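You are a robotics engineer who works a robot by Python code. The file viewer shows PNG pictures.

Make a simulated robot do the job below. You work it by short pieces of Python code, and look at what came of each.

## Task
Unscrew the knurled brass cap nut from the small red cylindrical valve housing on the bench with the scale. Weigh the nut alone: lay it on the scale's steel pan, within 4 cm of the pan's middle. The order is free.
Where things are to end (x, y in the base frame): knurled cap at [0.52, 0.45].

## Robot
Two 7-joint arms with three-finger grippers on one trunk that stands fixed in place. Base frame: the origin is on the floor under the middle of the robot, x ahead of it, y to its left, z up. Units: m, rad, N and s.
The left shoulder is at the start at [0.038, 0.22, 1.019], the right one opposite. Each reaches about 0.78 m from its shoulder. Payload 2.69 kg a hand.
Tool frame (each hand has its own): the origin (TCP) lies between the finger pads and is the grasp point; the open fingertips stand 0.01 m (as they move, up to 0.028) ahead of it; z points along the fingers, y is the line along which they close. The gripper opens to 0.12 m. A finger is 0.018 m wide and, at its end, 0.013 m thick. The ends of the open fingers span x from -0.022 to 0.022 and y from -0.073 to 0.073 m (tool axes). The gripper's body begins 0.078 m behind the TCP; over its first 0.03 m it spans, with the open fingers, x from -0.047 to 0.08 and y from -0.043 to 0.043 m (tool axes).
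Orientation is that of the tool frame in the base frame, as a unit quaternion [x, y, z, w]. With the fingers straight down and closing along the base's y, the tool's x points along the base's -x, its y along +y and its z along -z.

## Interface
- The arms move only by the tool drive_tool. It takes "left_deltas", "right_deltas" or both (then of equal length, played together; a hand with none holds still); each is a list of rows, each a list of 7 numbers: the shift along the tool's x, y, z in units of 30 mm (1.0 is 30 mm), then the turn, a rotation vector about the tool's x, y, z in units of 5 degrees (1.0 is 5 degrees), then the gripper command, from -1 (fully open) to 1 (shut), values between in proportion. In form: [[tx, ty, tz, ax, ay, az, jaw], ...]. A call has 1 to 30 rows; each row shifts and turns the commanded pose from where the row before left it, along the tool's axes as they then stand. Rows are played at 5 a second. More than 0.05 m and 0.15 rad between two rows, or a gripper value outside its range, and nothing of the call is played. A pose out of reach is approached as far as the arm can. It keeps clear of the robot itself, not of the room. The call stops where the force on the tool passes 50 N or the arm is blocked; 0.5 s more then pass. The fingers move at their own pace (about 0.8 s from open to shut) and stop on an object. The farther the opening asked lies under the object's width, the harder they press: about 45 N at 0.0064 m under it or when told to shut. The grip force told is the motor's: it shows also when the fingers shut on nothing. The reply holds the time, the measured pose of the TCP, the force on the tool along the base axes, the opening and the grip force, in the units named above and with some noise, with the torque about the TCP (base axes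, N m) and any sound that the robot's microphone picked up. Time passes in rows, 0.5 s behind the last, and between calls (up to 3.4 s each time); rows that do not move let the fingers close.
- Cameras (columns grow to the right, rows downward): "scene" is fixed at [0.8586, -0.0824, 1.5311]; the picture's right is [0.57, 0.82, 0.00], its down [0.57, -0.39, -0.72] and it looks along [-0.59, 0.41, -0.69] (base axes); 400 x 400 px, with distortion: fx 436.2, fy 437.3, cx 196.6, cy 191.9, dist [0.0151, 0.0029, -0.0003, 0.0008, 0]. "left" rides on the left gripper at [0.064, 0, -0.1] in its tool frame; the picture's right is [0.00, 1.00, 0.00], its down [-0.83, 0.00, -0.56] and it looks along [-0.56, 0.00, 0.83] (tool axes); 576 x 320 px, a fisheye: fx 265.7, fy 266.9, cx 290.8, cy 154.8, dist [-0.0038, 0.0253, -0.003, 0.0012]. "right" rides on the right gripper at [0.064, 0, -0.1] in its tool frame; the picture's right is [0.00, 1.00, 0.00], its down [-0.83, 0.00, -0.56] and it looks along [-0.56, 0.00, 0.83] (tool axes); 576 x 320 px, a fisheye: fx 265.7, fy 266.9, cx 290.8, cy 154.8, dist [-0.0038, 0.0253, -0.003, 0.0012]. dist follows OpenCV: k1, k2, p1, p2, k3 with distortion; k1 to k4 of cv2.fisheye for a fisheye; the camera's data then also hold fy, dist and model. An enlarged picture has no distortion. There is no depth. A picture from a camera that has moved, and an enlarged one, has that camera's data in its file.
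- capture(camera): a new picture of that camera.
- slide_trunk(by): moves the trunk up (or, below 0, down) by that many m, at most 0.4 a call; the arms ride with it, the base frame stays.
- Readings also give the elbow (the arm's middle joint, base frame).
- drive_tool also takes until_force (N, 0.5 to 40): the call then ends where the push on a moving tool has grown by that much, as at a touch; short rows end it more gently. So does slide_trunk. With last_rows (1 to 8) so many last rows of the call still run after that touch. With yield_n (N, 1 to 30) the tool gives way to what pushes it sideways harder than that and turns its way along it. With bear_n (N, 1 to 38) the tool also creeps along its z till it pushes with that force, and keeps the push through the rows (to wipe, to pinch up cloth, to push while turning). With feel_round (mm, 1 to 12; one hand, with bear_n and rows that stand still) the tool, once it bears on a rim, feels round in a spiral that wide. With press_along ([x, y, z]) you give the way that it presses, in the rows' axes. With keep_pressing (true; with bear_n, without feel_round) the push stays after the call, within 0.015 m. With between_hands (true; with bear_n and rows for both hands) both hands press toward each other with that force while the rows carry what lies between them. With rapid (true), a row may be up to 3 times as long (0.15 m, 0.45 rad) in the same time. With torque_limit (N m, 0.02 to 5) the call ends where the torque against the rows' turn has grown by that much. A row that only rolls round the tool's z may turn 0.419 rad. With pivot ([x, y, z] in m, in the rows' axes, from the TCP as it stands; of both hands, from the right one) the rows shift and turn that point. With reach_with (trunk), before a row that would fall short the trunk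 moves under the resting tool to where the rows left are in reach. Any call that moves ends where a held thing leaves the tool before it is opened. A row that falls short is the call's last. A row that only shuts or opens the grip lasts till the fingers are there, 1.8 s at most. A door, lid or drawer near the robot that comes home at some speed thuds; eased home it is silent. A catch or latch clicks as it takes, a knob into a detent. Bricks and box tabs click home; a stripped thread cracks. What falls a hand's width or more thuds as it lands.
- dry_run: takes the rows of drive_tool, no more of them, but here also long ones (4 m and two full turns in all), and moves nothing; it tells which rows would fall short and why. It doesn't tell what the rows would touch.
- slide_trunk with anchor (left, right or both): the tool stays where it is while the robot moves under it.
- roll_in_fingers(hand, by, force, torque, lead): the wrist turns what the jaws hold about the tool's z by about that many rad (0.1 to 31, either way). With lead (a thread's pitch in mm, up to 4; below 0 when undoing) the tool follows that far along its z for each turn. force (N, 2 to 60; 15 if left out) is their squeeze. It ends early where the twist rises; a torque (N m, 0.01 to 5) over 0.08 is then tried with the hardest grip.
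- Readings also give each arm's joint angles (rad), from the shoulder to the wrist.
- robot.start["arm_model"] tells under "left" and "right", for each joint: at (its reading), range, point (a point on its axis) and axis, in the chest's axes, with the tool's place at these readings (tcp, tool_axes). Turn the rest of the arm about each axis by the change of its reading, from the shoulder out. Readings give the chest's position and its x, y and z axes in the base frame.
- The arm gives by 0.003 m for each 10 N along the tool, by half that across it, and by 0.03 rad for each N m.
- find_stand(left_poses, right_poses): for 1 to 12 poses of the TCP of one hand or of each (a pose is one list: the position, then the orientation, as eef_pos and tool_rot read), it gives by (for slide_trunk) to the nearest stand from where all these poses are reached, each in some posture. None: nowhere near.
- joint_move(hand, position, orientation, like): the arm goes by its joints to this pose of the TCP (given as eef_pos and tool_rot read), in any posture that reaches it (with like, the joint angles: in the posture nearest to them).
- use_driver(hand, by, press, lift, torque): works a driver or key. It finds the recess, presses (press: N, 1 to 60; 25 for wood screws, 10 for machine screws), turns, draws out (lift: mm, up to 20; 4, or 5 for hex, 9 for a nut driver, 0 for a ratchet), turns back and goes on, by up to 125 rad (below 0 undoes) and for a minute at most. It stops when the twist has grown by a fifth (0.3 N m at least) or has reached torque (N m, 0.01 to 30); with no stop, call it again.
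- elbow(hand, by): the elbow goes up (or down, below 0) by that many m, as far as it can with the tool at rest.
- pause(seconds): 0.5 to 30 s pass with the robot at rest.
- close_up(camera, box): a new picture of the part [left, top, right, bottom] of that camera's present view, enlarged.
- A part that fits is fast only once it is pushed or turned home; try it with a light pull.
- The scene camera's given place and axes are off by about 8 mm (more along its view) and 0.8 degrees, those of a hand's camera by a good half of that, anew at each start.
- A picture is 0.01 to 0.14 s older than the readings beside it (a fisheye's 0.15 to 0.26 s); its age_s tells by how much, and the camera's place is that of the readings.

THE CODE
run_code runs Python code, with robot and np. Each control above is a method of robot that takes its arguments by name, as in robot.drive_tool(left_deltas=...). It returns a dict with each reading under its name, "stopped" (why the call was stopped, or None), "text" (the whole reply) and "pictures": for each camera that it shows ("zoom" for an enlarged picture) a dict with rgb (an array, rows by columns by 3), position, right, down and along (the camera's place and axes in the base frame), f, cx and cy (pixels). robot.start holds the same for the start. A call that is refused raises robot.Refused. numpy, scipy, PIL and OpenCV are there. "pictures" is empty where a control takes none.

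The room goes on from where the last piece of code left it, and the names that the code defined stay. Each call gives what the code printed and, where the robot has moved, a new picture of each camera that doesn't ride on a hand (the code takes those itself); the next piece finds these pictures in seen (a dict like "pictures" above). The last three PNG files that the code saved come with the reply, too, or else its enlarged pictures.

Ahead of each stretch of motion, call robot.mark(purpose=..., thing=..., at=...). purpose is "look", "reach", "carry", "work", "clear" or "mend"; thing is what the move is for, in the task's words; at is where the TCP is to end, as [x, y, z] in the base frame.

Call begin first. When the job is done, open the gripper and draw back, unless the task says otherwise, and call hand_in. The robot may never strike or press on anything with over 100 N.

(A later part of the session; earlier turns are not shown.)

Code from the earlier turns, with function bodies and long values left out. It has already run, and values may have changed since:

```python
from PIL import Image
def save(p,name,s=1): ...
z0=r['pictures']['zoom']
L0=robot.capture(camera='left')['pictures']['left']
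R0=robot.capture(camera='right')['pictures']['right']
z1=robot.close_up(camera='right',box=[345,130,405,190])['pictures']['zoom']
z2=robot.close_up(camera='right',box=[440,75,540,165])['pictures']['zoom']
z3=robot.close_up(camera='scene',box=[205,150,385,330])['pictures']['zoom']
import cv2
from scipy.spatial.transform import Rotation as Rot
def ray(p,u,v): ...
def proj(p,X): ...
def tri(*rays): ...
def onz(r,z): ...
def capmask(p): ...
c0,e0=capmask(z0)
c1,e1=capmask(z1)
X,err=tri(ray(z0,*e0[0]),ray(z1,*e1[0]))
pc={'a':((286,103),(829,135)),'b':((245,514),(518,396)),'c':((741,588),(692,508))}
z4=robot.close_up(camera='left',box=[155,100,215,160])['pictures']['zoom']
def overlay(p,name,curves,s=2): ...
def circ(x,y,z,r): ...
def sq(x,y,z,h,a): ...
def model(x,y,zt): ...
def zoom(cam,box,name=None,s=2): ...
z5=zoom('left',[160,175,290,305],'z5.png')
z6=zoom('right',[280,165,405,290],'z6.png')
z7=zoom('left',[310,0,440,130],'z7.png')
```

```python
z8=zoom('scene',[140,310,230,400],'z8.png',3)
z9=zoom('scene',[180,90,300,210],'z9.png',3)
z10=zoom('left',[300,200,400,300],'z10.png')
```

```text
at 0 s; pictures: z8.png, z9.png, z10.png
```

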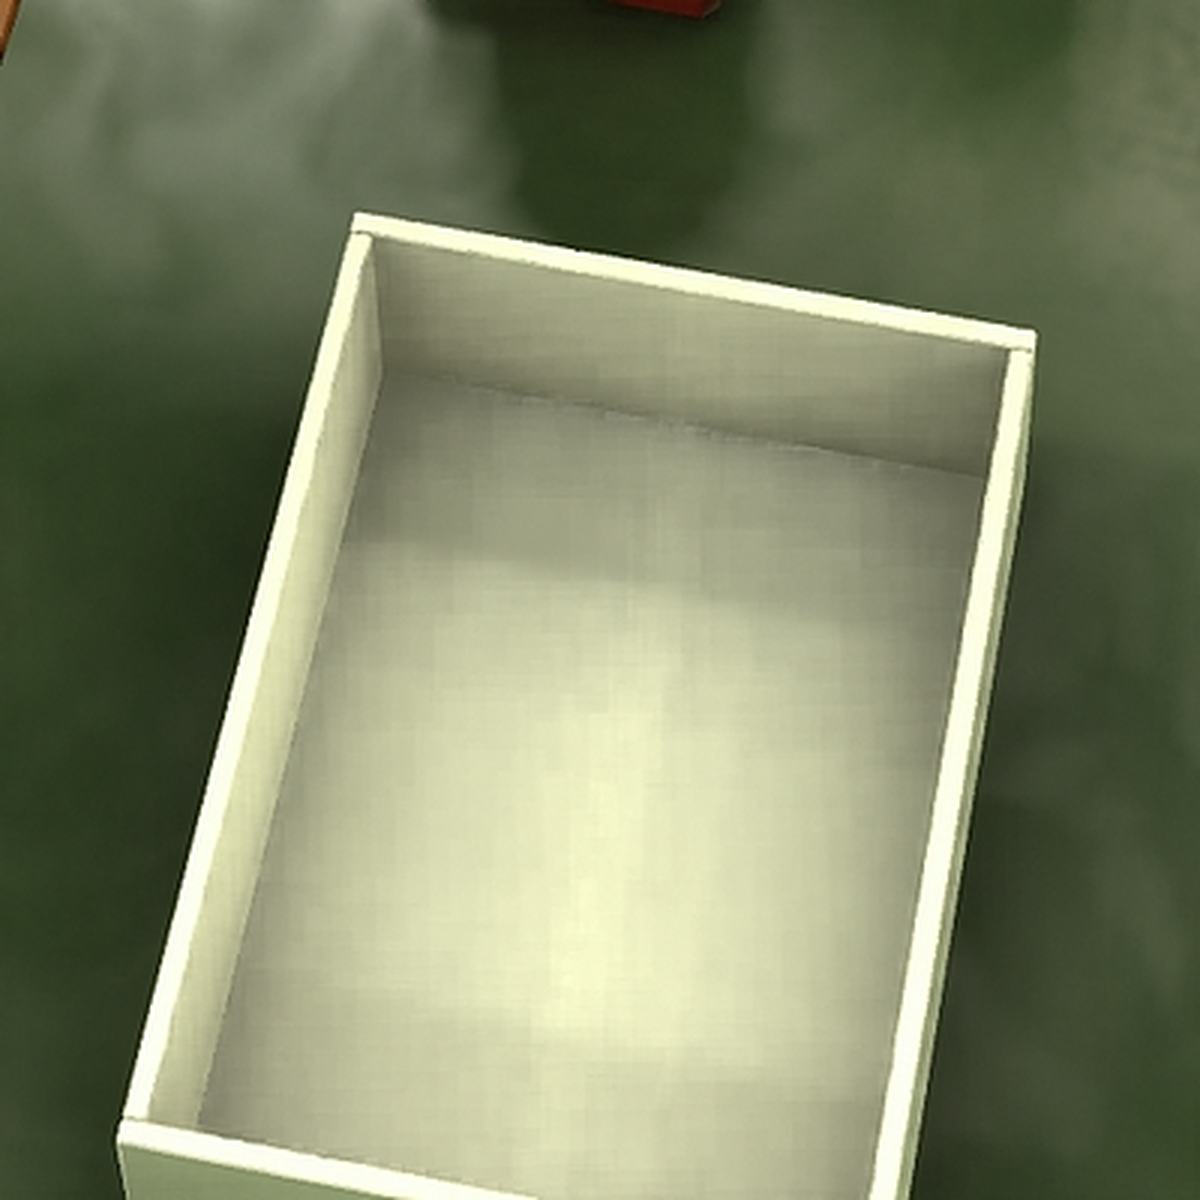

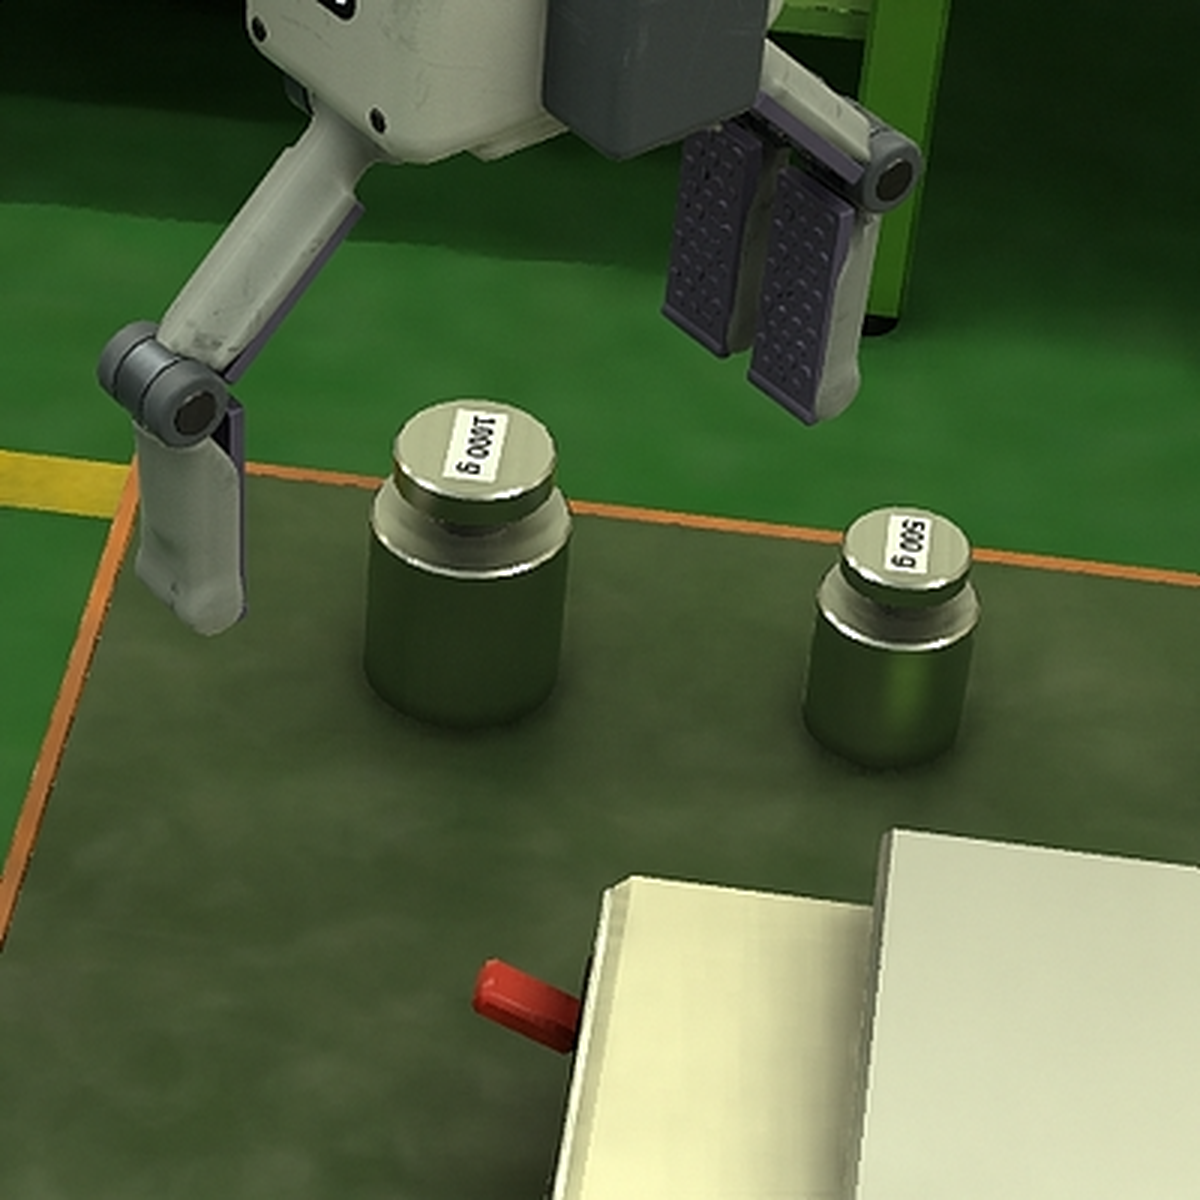

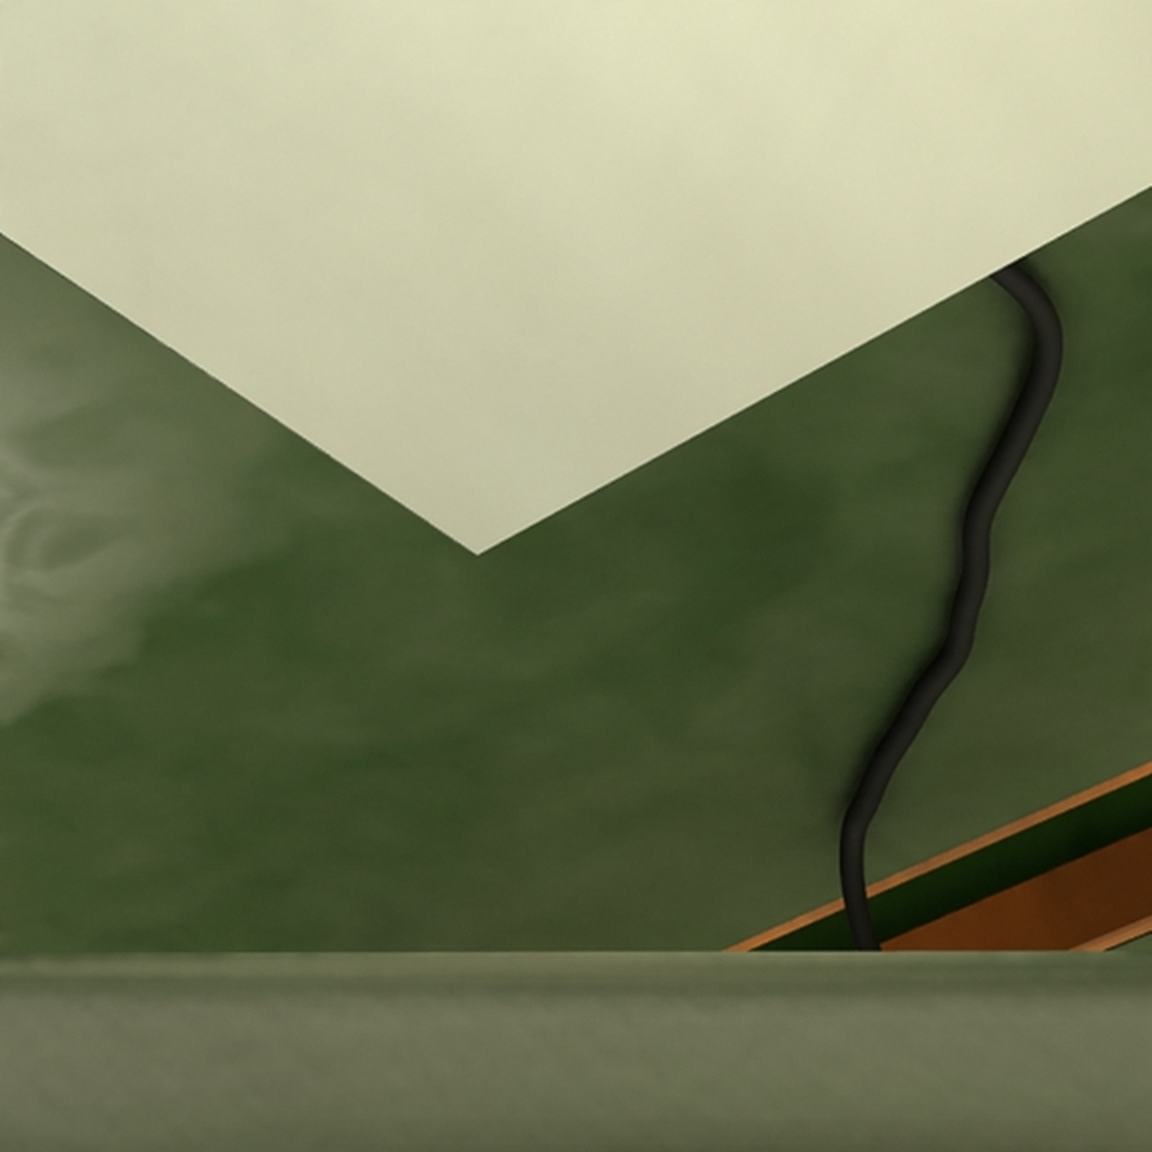

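```python
from scipy.optimize import least_squares
obs=[]
def ob(name,p,u,v,s,sig=1): obs.append((name,p,(u+.5)/s-.5,(v+.5)/s-.5,sig))
for i,(a,b) in enumerate(zip([(652,553),(533,639),(426,715),(331,791),(874,670),(749,745),(643,819),(540,884)],[(699,711),(544,793),(402,865),(269,938),(855,827),(698,898),(557,970),(424,1033)])):
    ob(f'f{i}',z5,*a,2);ob(f'f{i}',z6,*b,2)
ob('t0',z5,577,446,2);ob('t0',z6,705,610,2);ob('t1',z5,1052,706,2);ob('t1',z6,1028,862,2)
ob('w0',z5,386,175,2);ob('w0',z6,698,361,2);ob('w0',z8,1035,332,3)
ob('w1',z5,131,423,2);ob('w1',z6,337,583,2)
ob('w2',z6,466,164,2);ob('w2',z8,355,212,3)
ob('w3',z6,102,416,2);ob('w3',z8,117,1141,3)
ob('pa',z7,815,670,2);ob('pa',z2,1048,645,2,2);ob('pa',z9,893,830,3)
ob('pb',z5,910,167,2);ob('pb',z3,246,514,2)
ob('pc',z10,478,554,2);ob('pc',z3,739,588,2)
ob('pd',z3,690,154,2)
ob('s0',z7,530,349,2);ob('s0',z2,882,446,2,2);ob('s0',z9,632,879,3)
ob('cap',z0,*e0[0],1);ob('cap',z1,*e1[0],1)
ob('b0',z1,575,300,2,2);ob('b0',z4,457,358,2,2)
ob('b1',z1,780,517,2,2);ob('b1',z4,845,625,2,2);ob('b1',z0,803,578,3,2)
ob('b2',z1,268,517,2,2);ob('b2',z0,378,820,3,2)
known={'k0':(0.3346,0.4017,1.0367),'k1':(0.3786,0.4017,1.0367),'k2':(0.3656,0.2815,1.0367)}
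ob('k0',z9,662,316,3,2);ob('k1',z9,810,425,3,2);ob('k2',z9,247,612,3,2)
cams=['scene','left','right']
def corr(p,c):
    A=np.stack([p['right'],p['down'],p['along']],1); U,_,Vt=np.linalg.svd(A);A=U@Vt
    A2=A@Rot.from_rotvec(c[3:]).as_matrix()
    q=dict(p);q['position']=p['position']+A@c[:3];q['right'],q['down'],q['along']=A2.T
    return q
def BA():
    names=sorted({o[0] for o in obs})
    x0=[np.zeros(18)]
    for n in names:
        rs=[ray(o[1],o[2],o[3]) for o in obs if o[0]==n]
        x0.append(np.array(known[n]) if n in known else tri(*rs)[0] if len(rs)>1 else onz(rs[0],.885))
    x0=np.concatenate(x0)
    def res(x):
        C=x[:18].reshape(3,6);P=dict(zip(names,x[18:].reshape(-1,3)));out=[]
        for n,p,u,v,s in obs:
            o,d=ray(corr(p,C[cams.index(p['cam'])]),u,v);w=P[n]-o;w=w/np.linalg.norm(w)
            out+=list((w-d)/(0.001*s))
        out+=list(C[0]/[.006,.006,.012,.01,.01,.01]);out+=list(C[1]/([.003]*3+[.006]*3));out+=list(C[2]/([.003]*3+[.006]*3))
        for g in 'ftwpb':
            zs=np.array([P[n][2] for n in names if n[0]==g]);out+=list((zs-zs.mean())/.0005)
        for n in known: out+=list((P[n]-known[n])/.0015)
        return np.array(out)
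    s=least_squares(res,x0)
    cov=np.linalg.inv(s.jac.T@s.jac);sd=np.sqrt(np.diag(cov))
    C=s.x[:18].reshape(3,6);P=dict(zip(names,s.x[18:].reshape(-1,3)));S=dict(zip(names,sd[18:].reshape(-1,3)))
    print('cost',s.cost);print(C.round(4));print(sd[:18].reshape(3,6).round(4))
    for n in names:
        if n[0] in 'bcp':print(n,P[n].round(4),S[n].round(4))
    e=np.linalg.norm(s.fun[:3*len(obs)].reshape(-1,3),axis=1);print([(obs[i][0],obs[i][1]['cam'],round(e[i],1)) for i in np.argsort(-e)[:5]])
    return C,P
C,P=BA()
print('pan mid',np.mean([P['p'+k] for k in 'abcd'],0))
def Rdown(yaw): return Rot.from_euler('z',yaw,degrees=True)*Rot.from_quat([0,1,0,0])
def jaw(w): return 1-2*w/0.12
def rows_from(p0,R0_,poses):
    rows=[];p=np.array(p0,float);R=R0_
    for q,Q,j in poses:
        d=R.inv().apply(np.array(q)-p)/.03;a=np.degrees((R.inv()*Q).as_rotvec())/5
        rows.append([*map(float,d),*map(float,a),float(j)]);p=np.array(q);R=Q
    return rows
def ease(n):
    t=np.arange(1,n+1)/n;v=np.minimum(np.minimum(np.arange(1,n+1),np.arange(n,0,-1)),2.5);return np.cumsum(v)/v.sum()
def line(st,p1,R1,n,j,hand='left'):
    p0=np.array(st[hand+'_eef_pos']);Ra=Rot.from_quat(st[hand+'_tool_rot']);rv=(Ra.inv()*R1).as_rotvec()
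    return rows_from(p0,Ra,[(p0+(np.array(p1)-p0)*s,Ra*Rot.from_rotvec(rv*s),j) for s in ease(n)])
st=robot.start
for yaw in(-45,-75):
    rows=line(st,[*P['cap'][:2],0.93],Rdown(yaw),12,jaw(.07))+[[0,0,2,0,0,0,0],[0,0,0,0,0,-18,0],[0,0,0,0,0,-18,0]]
    print(robot.dry_run(left_deltas=rows)['text'])
```

```text
cost 8.289727044230538
[[ 0.0024  0.0003  0.0027 -0.0067  0.0045 -0.0134]
 [-0.0058 -0.0011  0.0009 -0.0009 -0.0051  0.0018]
 [ 0.0014 -0.0018 -0.0026  0.008  -0.0014 -0.0058]]
[[0.004  0.0036 0.0059 0.0042 0.0049 0.0049]
 [0.002  0.0021 0.0015 0.0035 0.0038 0.0036]
 [0.0024 0.0022 0.0021 0.0032 0.0037 0.0036]]
b0 [0.4469 0.1664 0.8116] [0.0022 0.002  0.0033]
b1 [0.474  0.1945 0.8115] [0.0022 0.002  0.0033]
b2 [0.4748 0.1382 0.8116] [0.0024 0.0022 0.0033]
cap [0.4744 0.166  0.8616] [0.0021 0.002  0.0029]
pa [0.3569 0.4687 0.8854] [0.002  0.0027 0.0028]
pb [0.5371 0.2894 0.8852] [0.0021 0.0021 0.0027]
pc [0.6732 0.4273 0.8854] [0.0029 0.0029 0.0028]
pd [0.4936 0.6079 0.8854] [0.0026 0.0044 0.0028]
[('w1', 'left', np.float64(0.6)), ('w3', 'scene', np.float64(0.6)), ('pb', 'scene', np.float64(0.6)), ('w2', 'scene', np.float64(0.5)), ('b2', 'scene', np.float64(0.5))]
pan mid [0.51520937 0.44833111 0.88536268]
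left hand would fall short: row 2, 3, 4, 5, 6, 7, 8, 9 (row 2: joint 1, 2 at its end (1 is at the shoulder); short by 0.019 m and 0.052 rad; another posture of the arm reaches the last pose; with reach_with the robot looks for a place from which the rows are in reach)
left hand would fall short: row 2, 3, 4, 5, 6, 7, 8, 9 (row 2: joint 1, 2 at its end (1 is at the shoulder); short by 0.019 m and 0.105 rad; another posture of the arm reaches the last pose; with reach_with the robot looks for a place from which the rows are in reach)
at 0 s; pictures: scene
```

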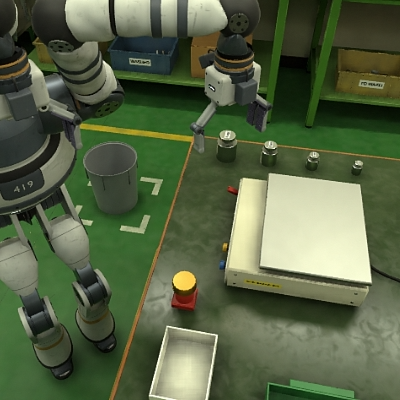

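```python
AM=robot.start['arm_model']
def fk(hand,q,st):
    m=AM[hand];R=np.eye(3);t=np.zeros(3);pts=[]
    for i in range(7):
        a=np.array(m['axis'][i]);p=np.array(m['point'][i]);pts.append(R@p+t)
        Ri=Rot.from_rotvec(a/np.linalg.norm(a)*(q[i]-m['at'][i])).as_matrix()
        t=R@(p-Ri@p)+t;R=R@Ri
    Cx=np.array(st['chest axes']).T;c=np.array(st['chest position'])
    return Cx@(R@np.array(m['tcp'])+t)+c,Rot.from_matrix(Cx@R@np.array(m['tool_axes']).T),[Cx@p+c for p in pts]
def ik(hand,p,R,q0,st):
    lo,hi=np.array(AM[hand]['range']).T
    def f(q):
        a,b,_=fk(hand,q,st);return np.r_[(a-p)*100,(R.inv()*b).as_rotvec()*20,(q-q0)*.1]
    s=least_squares(f,np.clip(q0,lo+1e-3,hi-1e-3),bounds=(lo,hi));return s.x,np.linalg.norm(s.fun[:6])
q=np.array(st['left_joint angles'])
for p,y in(([.474,.166,.93],-45),([.474,.166,.865],-45),([.515,.448,.92],0),([.515,.448,.9],0)):
    q,e=ik('left',np.array(p),Rdown(y),q,st);print(q.round(2),round(e,3),fk('left',q,st)[2][3].round(3))
def bez(st,ctrl,p1,R1,n,j,hand='left'):
    p0=np.array(st[hand+'_eef_pos']);Ra=Rot.from_quat(st[hand+'_tool_rot']);rv=(Ra.inv()*R1).as_rotvec()
    def B(s):
        pts=[p0]+[np.array(c,float) for c in ctrl]+[np.array(p1,float)]
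        while len(pts)>1: pts=[a*(1-s)+b*s for a,b in zip(pts,pts[1:])]
        return pts[0]
    return rows_from(p0,Ra,[(B(s),Ra*Rot.from_rotvec(rv*s),j) for s in ease(n)])
for c in([.44,.30,1.0],[.47,.33,1.0],[.47,.34,.97],[.45,.27,1.04],[.49,.34,1.04]):
    rows=bez(st,[c],[*P['cap'][:2],0.93],Rdown(-45),12,jaw(.07))+[[0,0,2,0,0,0,0],[0,0,0,0,0,-18,0],[0,0,0,0,0,-18,0]]
    print(c,robot.dry_run(left_deltas=rows)['text'])
print(robot.find_stand(left_poses=[[.474,.166,.865,*Rdown(-45).as_quat()],[.517,.449,.9,*Rdown(0).as_quat()],[.517,.449,.96,*Rdown(0).as_quat()]])['text'])
```

```text
[ 2.87 -0.4  -0.32  1.44  0.55 -1.2  -1.04] 0.001 [0.219 0.114 1.224]
[ 2.78 -0.4  -0.28  1.53  0.58 -1.02 -1.07] 0.0 [0.238 0.113 1.206]
[ 2.49  0.23 -0.66  0.75  0.44 -1.44 -0.61] 0.003 [0.287 0.302 1.149]
[ 2.47  0.22 -0.65  0.8   0.45 -1.38 -0.63] 0.0 [0.29  0.3   1.146]
[0.44, 0.3, 1.0] every row is in reach
[0.47, 0.33, 1.0] every row is in reach
[0.47, 0.34, 0.97] every row is in reach
[0.45, 0.27, 1.04] every row is in reach
[0.49, 0.34, 1.04] every row is in reach
by: None
at 0 s; pictures: scene
```

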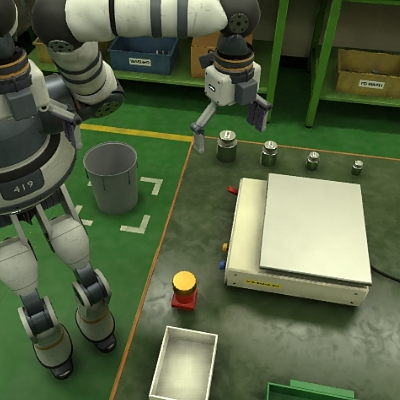

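```python
cx_,cy_=P['cap'][:2]
rows=bez(st,[[.45,.29,1.02]],[cx_,cy_,0.92],Rdown(-60),12,jaw(.07))
more=rows_from([cx_,cy_,.92],Rdown(-60),[([cx_,cy_,.87],Rdown(-60),0),([cx_,cy_,.87],Rdown(30),0),([cx_,cy_,.93],Rdown(30),0),([.485,.23,.95],Rdown(30),0),([.5,.33,.95],Rdown(30),0),([.517,.449,.94],Rdown(30),0),([.517,.449,.90],Rdown(30),0),([.50,.43,.98],Rdown(30),0)])
print(robot.dry_run(left_deltas=rows+more)['text'])
for p,y in(([.474,.166,.865],-45),([.517,.449,.9],0),([.517,.449,.96],0)):
    print(robot.find_stand(left_poses=[[*p,*Rdown(y).as_quat()]])['text'])
print(np.array(rows).round(2))
```

```text
every row is in reach
by: 0.0
by: None
by: None
[[-0.24 -0.14  0.07  0.    0.    0.46 -0.17]
 [-0.46 -0.27  0.17  0.    0.    0.92 -0.17]
 [-0.57 -0.34  0.25  0.    0.    1.15 -0.17]
 [-0.57 -0.33  0.29  0.    0.    1.15 -0.17]
 [-0.58 -0.33  0.34  0.    0.    1.15 -0.17]
 [-0.59 -0.33  0.38  0.    0.    1.15 -0.17]
 [-0.6  -0.33  0.43  0.    0.    1.15 -0.17]
 [-0.62 -0.33  0.47  0.    0.    1.15 -0.17]
 [-0.65 -0.32  0.52  0.    0.    1.15 -0.17]
 [-0.68 -0.32  0.56  0.    0.    1.15 -0.17]
 [-0.58 -0.24  0.48  0.    0.    0.92 -0.17]
 [-0.3  -0.11  0.25  0.    0.    0.46 -0.17]]
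at 0 s; pictures: scene
```

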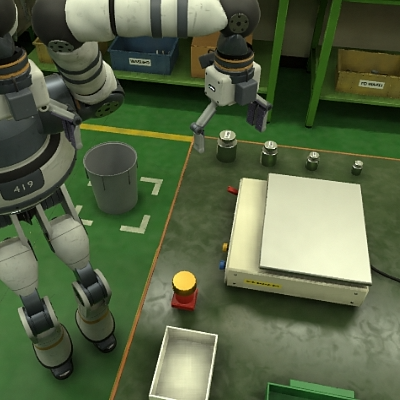

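```python
robot.mark(purpose='reach',thing='knurled brass cap nut',at=[float(cx_),float(cy_),0.87])
st=robot.drive_tool(left_deltas=rows);print(st['text'])
L1=robot.capture(camera='left')['pictures']['left'];L1['cam']='left';save(L1,'l1.png',2)
print(proj(corr(L1,C[1]),P['cap']))
```

```text
clock: 3.0
left_eef_pos: [0.4739, 0.1669, 0.9215]
left_tool_rot: [0.502, 0.865, 0.002, -0.002]
left_wrist_force: [0.4, 0.0, -1.2]
left_torque: [-0.01, -0.01, 0.01]
left_finger_gap: 0.0694
left_gripper_force: 0.1
left_joint angles: [2.878, -0.323, -0.215, 1.449, 0.421, -1.147, -1.227]
left_elbow: [0.2211, 0.1339, 1.2311]
right_eef_pos: [0.2804, 0.0113, 1.1046]
right_tool_rot: [0.0, 1.0, 0.0, 0.0]
right_wrist_force: [0.3, 0.6, -0.4]
right_torque: [-0.03, -0.03, -0.01]
right_finger_gap: 0.12
right_gripper_force: 0.1
right_joint angles: [2.96, 0.155, 1.391, 1.471, -0.56, -1.693, 1.283]
right_elbow: [0.1895, -0.2378, 1.2691]
left joints allow a turn about the tool's z of: [2.618, -4.189]
trunk travel left (down, up): [-0.385, 0.053]
chest position: [0.0197, -0.0004, 1.0267]
chest axes: [[0.9377, 0.0, -0.3473], [0.0, 1.0, -0.0001], [0.3473, 0.0001, 0.9377]]
[[299.55387755 102.67602989]]
at 3 s; pictures: scene, l1.png
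```

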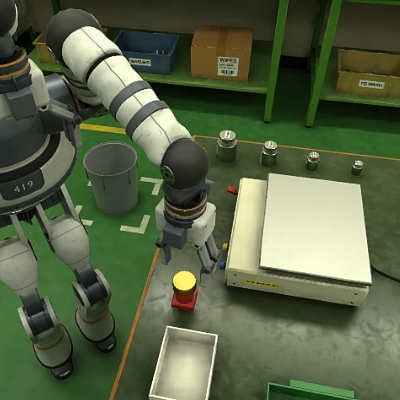

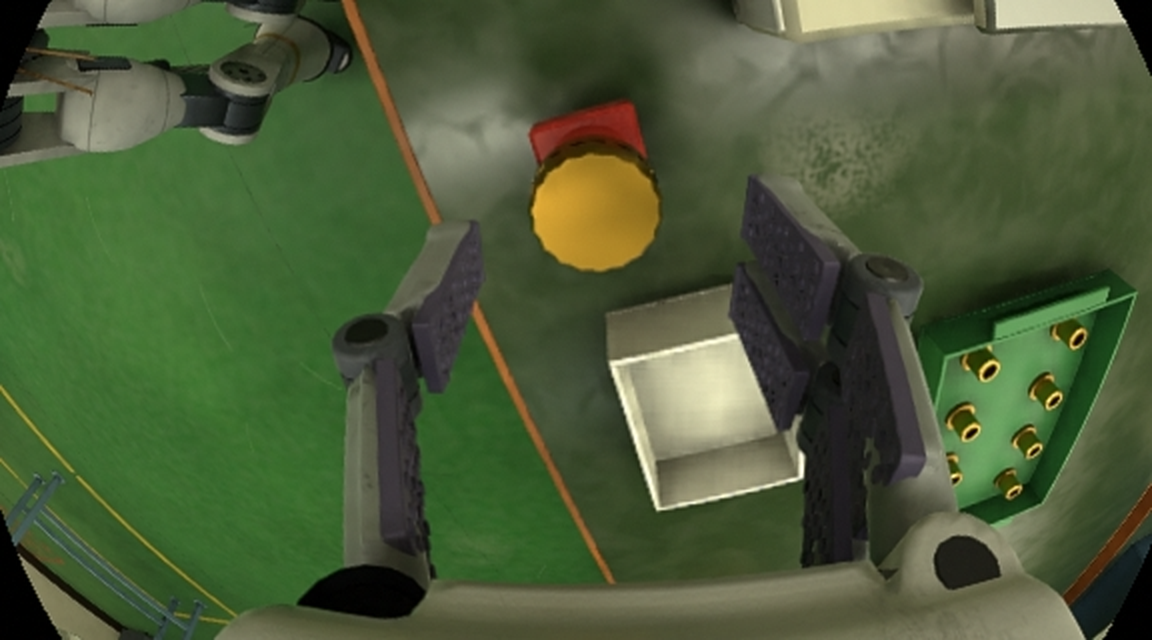

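```python
y1=zoom('left',[245,40,350,145],'y1.png')
y2=zoom('left',[290,135,420,265],'y2.png')
y3=zoom('left',[445,128,575,258],'y3.png')
```

```text
at 3 s; pictures: y1.png, y2.png, y3.png
```

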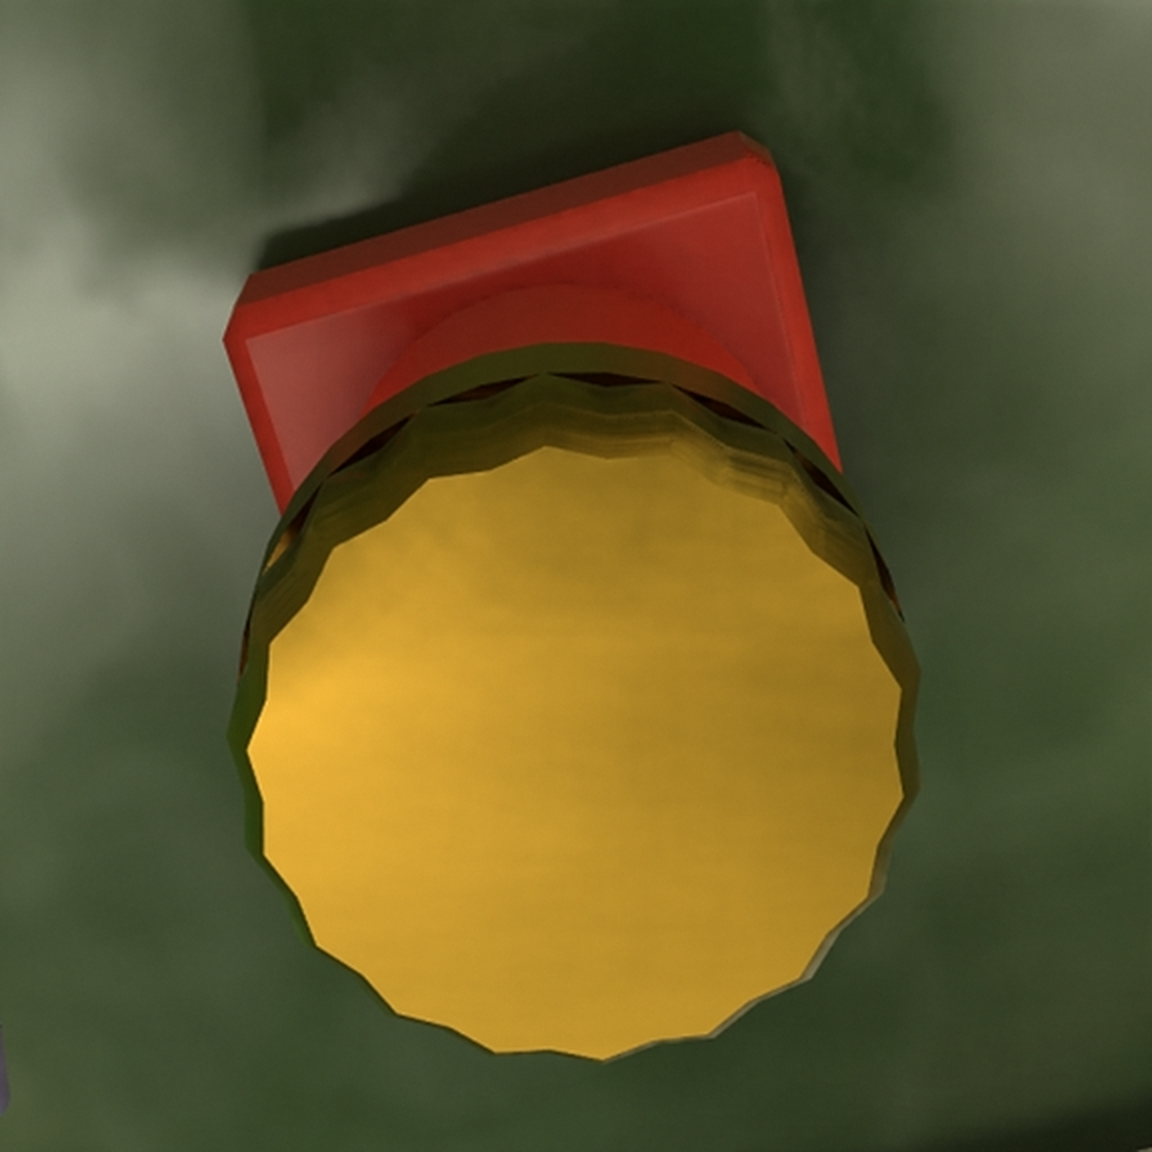

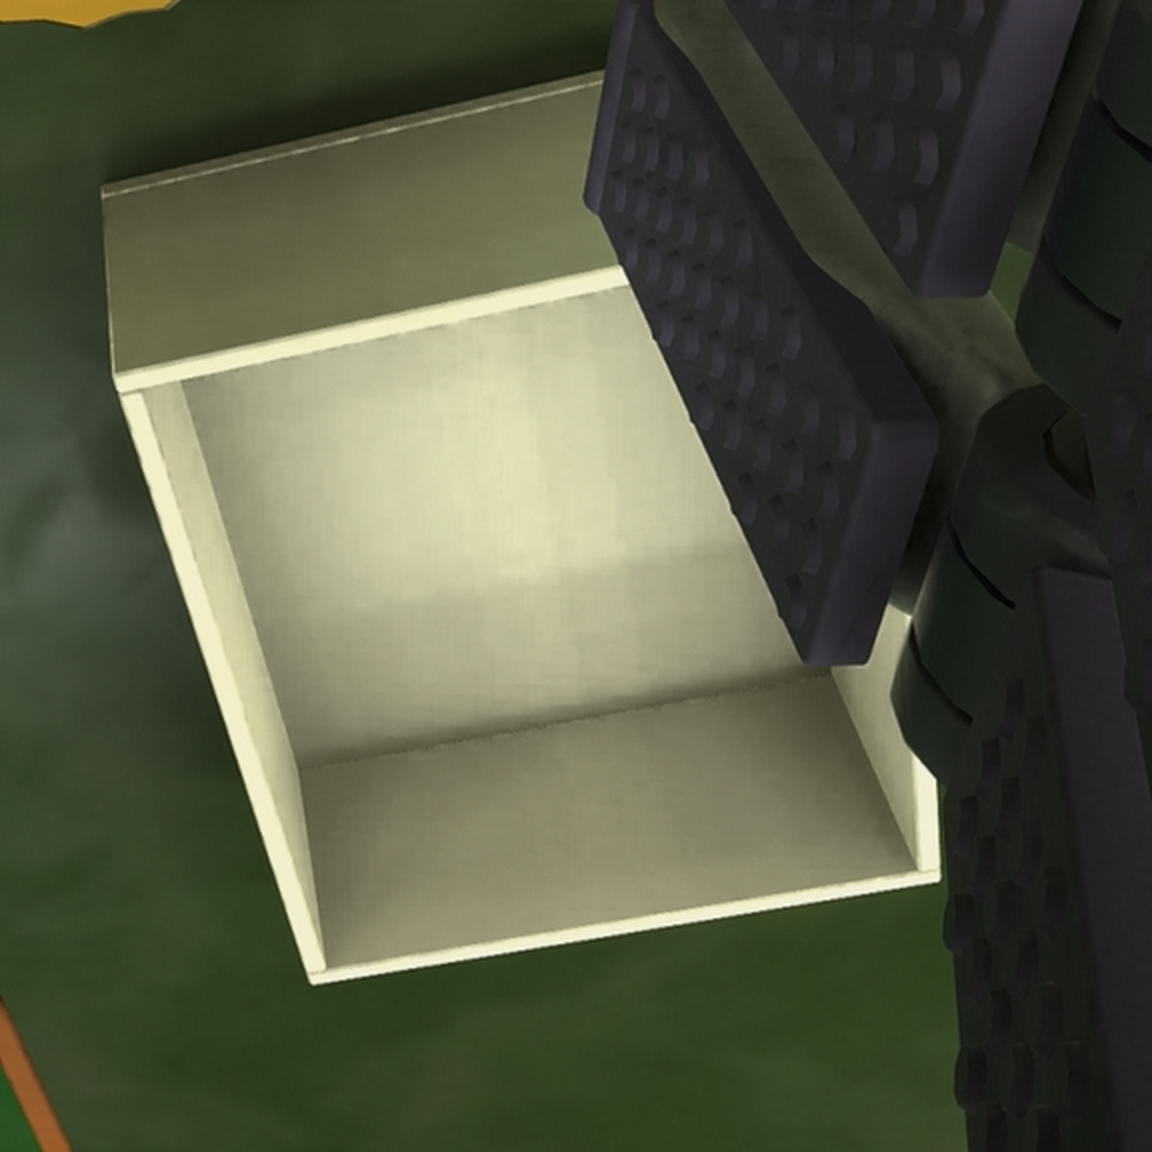

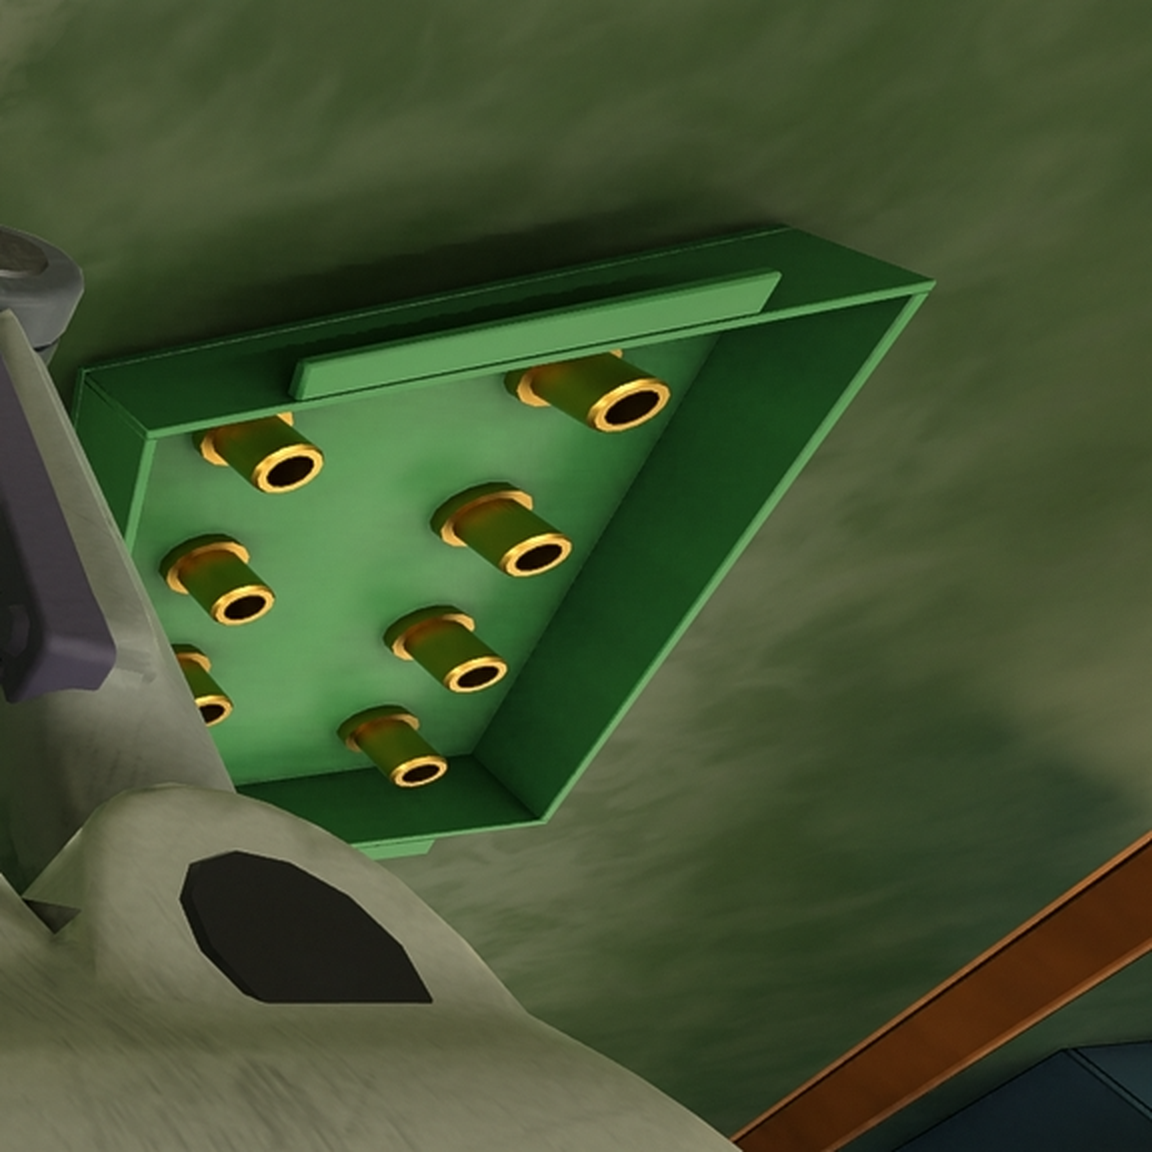

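```python
ob('cap',y1,576.4,773,2);ob('b0',y1,247,340,2,1.5);ob('b1',y1,755,193,2,1.5)
ob('w2',y2,115,376,2);ob('w3',y2,312,985,2);ob('w1',y2,941,881,2)
for i,a in {0:(288,469),1:(242,605),4:(630,405),5:(536,555),6:(477,675),7:(419,771)}.items(): ob(f'f{i}',y3,*a,2)
ob('t0',y3,147,433,2);ob('t1',y3,936,281,2)
C,P=BA()
print(proj(corr(L0,C[1]),list(known.values()))*2)
ob('k0',L0,864,203,2,5);ob('k1',L0,824,347,2,5);ob('k2',L0,383,311,2,5)
C,P=BA()
# fingertips now, in the tool frame
Rt=Rot.from_quat(st['left_tool_rot']);pt=np.array(st['left_eef_pos'])
for (u,v),x in(((749,176),.022),((728,314),-.022),((477,222),.009),((485,275),-.009)):
    o,d=ray(corr(L1,C[1]),u/2,v/2);o=Rt.inv().apply(o-pt);d=Rt.inv().apply(d);print((o+d*(x-o[0])/d[0]).round(4),(o+d*(np.sign(d[1])*.0347-o[1])/d[1]).round(4))
y4=zoom('scene',[150,225,240,315],'y4.png',3)
y5=zoom('right',[345,125,445,225],'y5.png',2)
```

```text
cost 17.44005498780583
[[ 0.0041  0.0011 -0.0047 -0.0069 -0.0001 -0.0109]
 [-0.0063 -0.0039 -0.0005 -0.0013 -0.0072 -0.0013]
 [-0.0002 -0.0047 -0.0066  0.0075 -0.0076 -0.0061]]
[[0.0039 0.0034 0.004  0.004  0.0044 0.0042]
 [0.0012 0.0013 0.0013 0.0021 0.0023 0.0032]
 [0.0016 0.0014 0.0017 0.002  0.003  0.0034]]
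b0 [0.4452 0.1638 0.8085] [0.001  0.0008 0.0022]
b1 [0.4735 0.1922 0.8083] [0.0012 0.0009 0.0022]
b2 [0.4738 0.1351 0.8084] [0.0016 0.0013 0.0023]
cap [0.4737 0.1637 0.8584] [0.0012 0.0009 0.0019]
pa [0.3545 0.4687 0.882 ] [0.0012 0.0015 0.0019]
pb [0.5372 0.2879 0.8819] [0.0015 0.0013 0.0019]
pc [0.6745 0.4275 0.8819] [0.0021 0.0021 0.0019]
pd [0.4932 0.6091 0.8819] [0.0023 0.0034 0.0019]
[('w2', 'right', np.float64(1.1)), ('b1', 'left', np.float64(1.0)), ('w1', 'right', np.float64(0.8)), ('s0', 'right', np.float64(0.8)), ('t1', 'left', np.float64(0.8))]
[[857.16984136 215.49135786]
 [817.75901514 358.8257968 ]
 [379.67274749 322.13875757]]
cost 20.356299250714144
[[ 0.0017  0.0007 -0.0045 -0.0063  0.002  -0.0069]
 [-0.0071 -0.0018 -0.0013  0.0004 -0.0098  0.0023]
 [-0.0002 -0.0042 -0.0074  0.0081 -0.009  -0.002 ]]
[[0.0036 0.0034 0.0037 0.004  0.0041 0.0034]
 [0.0009 0.0008 0.001  0.0019 0.002  0.0027]
 [0.0015 0.0013 0.0015 0.002  0.003  0.0029]]
b0 [0.4447 0.1627 0.8109] [0.0008 0.0007 0.0018]
b1 [0.473  0.1909 0.8106] [0.0009 0.0007 0.0018]
b2 [0.473  0.1339 0.8108] [0.0014 0.0012 0.0018]
cap [0.4731 0.1624 0.8605] [0.0009 0.0007 0.0015]
pa [0.3558 0.4674 0.884 ] [0.001  0.0011 0.0016]
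pb [0.5371 0.2861 0.8839] [0.0013 0.0009 0.0015]
pc [0.6746 0.4246 0.8839] [0.002  0.0015 0.0016]
pd [0.4947 0.6063 0.8839] [0.0022 0.0028 0.0016]
[('w2', 'right', np.float64(1.1)), ('t1', 'left', np.float64(1.0)), ('b0', 'left', np.float64(0.9)), ('b1', 'left', np.float64(0.9)), ('w1', 'right', np.float64(0.9))]
[0.022  0.0364 0.0289] [0.0237 0.0347 0.0239]
[-0.022   0.0363  0.0298] [-0.0186  0.0347  0.0248]
[ 0.009  -0.0355  0.0287] [ 0.0106 -0.0347  0.0251]
[-0.009  -0.0356  0.0314] [-0.0066 -0.0347  0.0273]
at 3 s; pictures: y4.png, y5.png
```

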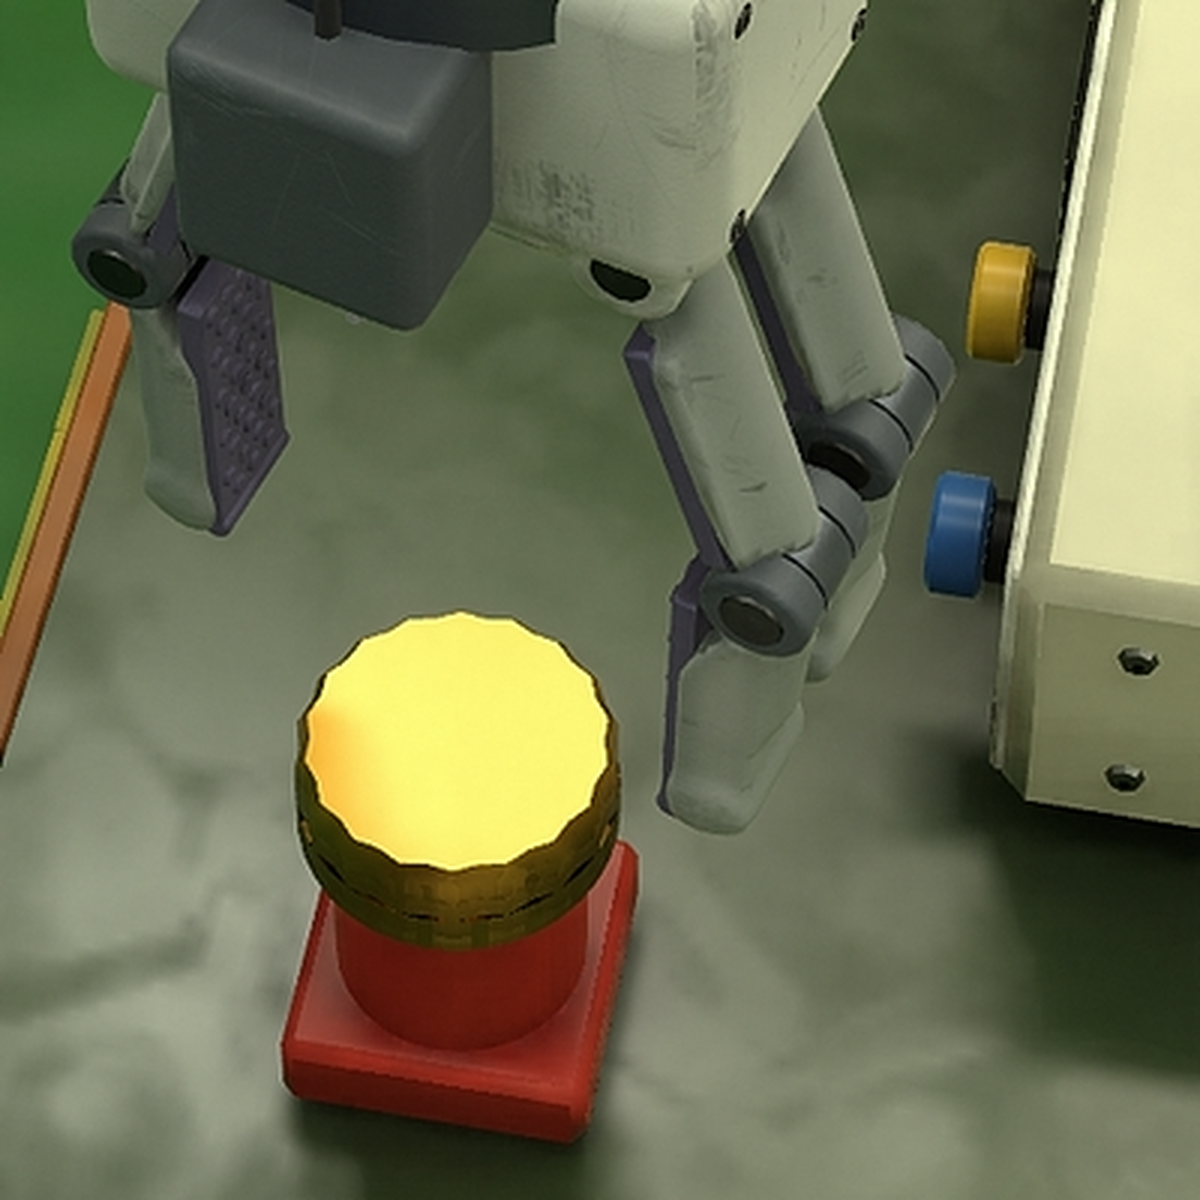

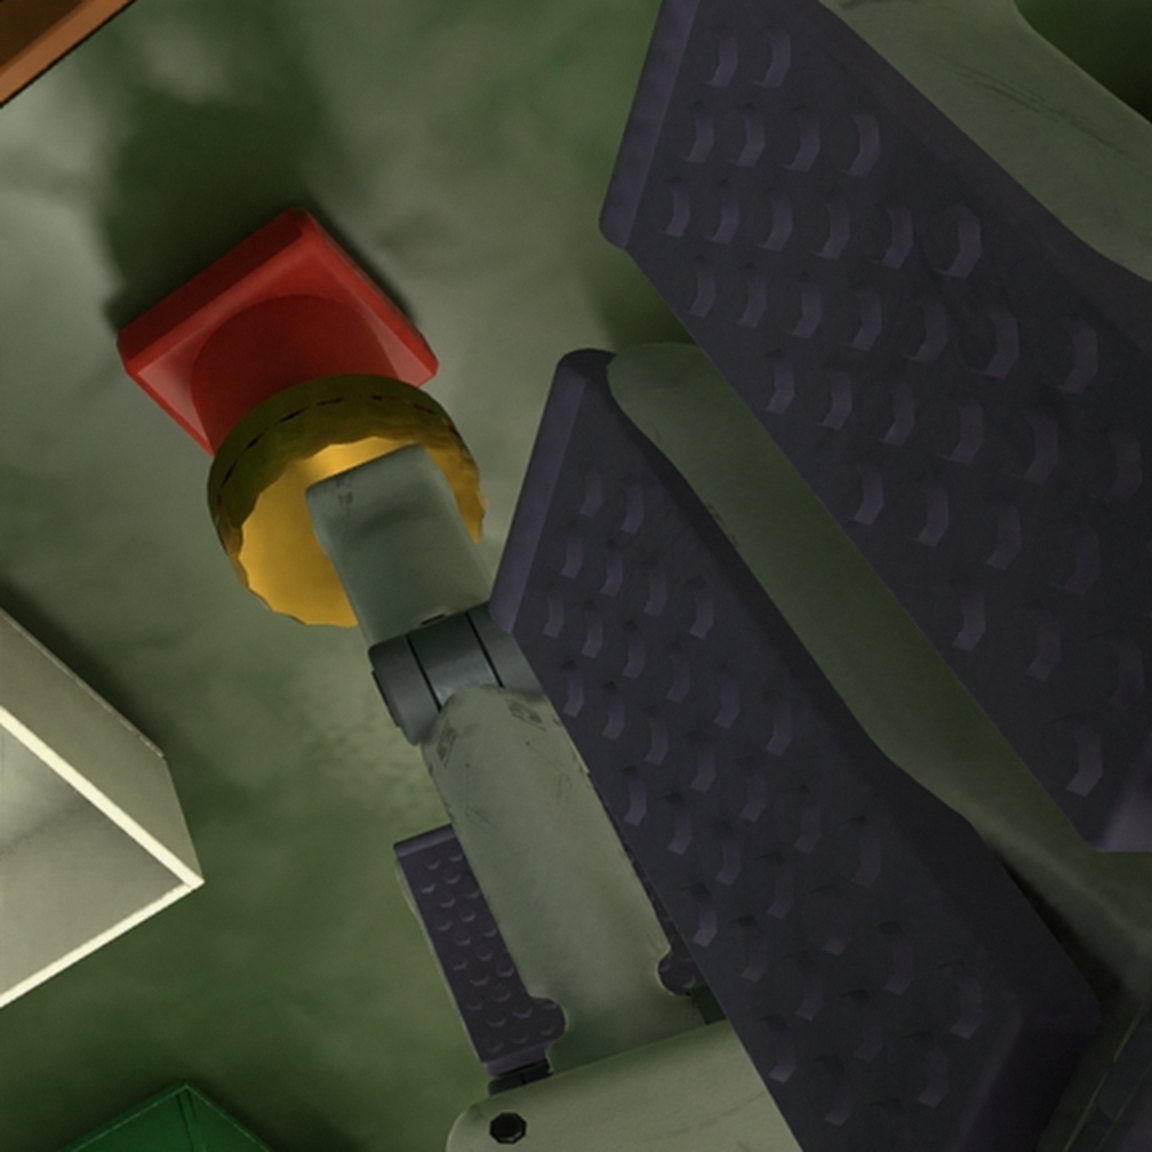

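```python
tgt=[0.4733,0.1628,0.8725]
robot.mark(purpose='reach',thing='knurled brass cap nut',at=tgt)
def show(st,h='left'):
    print('\n'.join(l for l in st['text'].split('\n') if not l.startswith(('right_','chest','trunk'))),'\nstopped:',st['stopped'])
st=robot.drive_tool(left_deltas=line(st,tgt,Rdown(-60),5,jaw(.06)));show(st)
L2=robot.capture(camera='left')['pictures']['left'];L2['cam']='left'
overlay(corr(L2,C[1]),'l2.png',[circ(.4733,.1628,.86,.0205)])
y4=zoom('scene',[140,240,230,330],'y4.png',2)
y5=zoom('right',[335,125,425,215],'y5.png',1.5)
```

```text
clock: 4.4
left_eef_pos: [0.4714, 0.164, 0.8707]
left_tool_rot: [0.498, 0.867, 0.0, 0.003]
left_wrist_force: [-0.4, -0.1, 0.0]
left_torque: [-0.01, -0.04, 0.0]
left_finger_gap: 0.0596
left_gripper_force: 0.1
left_joint angles: [2.833, -0.218, -0.054, 1.531, 0.255, -0.951, -1.096]
left_elbow: [0.2352, 0.155, 1.2227]
left joints allow a turn about the tool's z of: [2.793, -1.047] 
stopped: None
at 4 s; pictures: scene, l2.png, y4.png, y5.png
```

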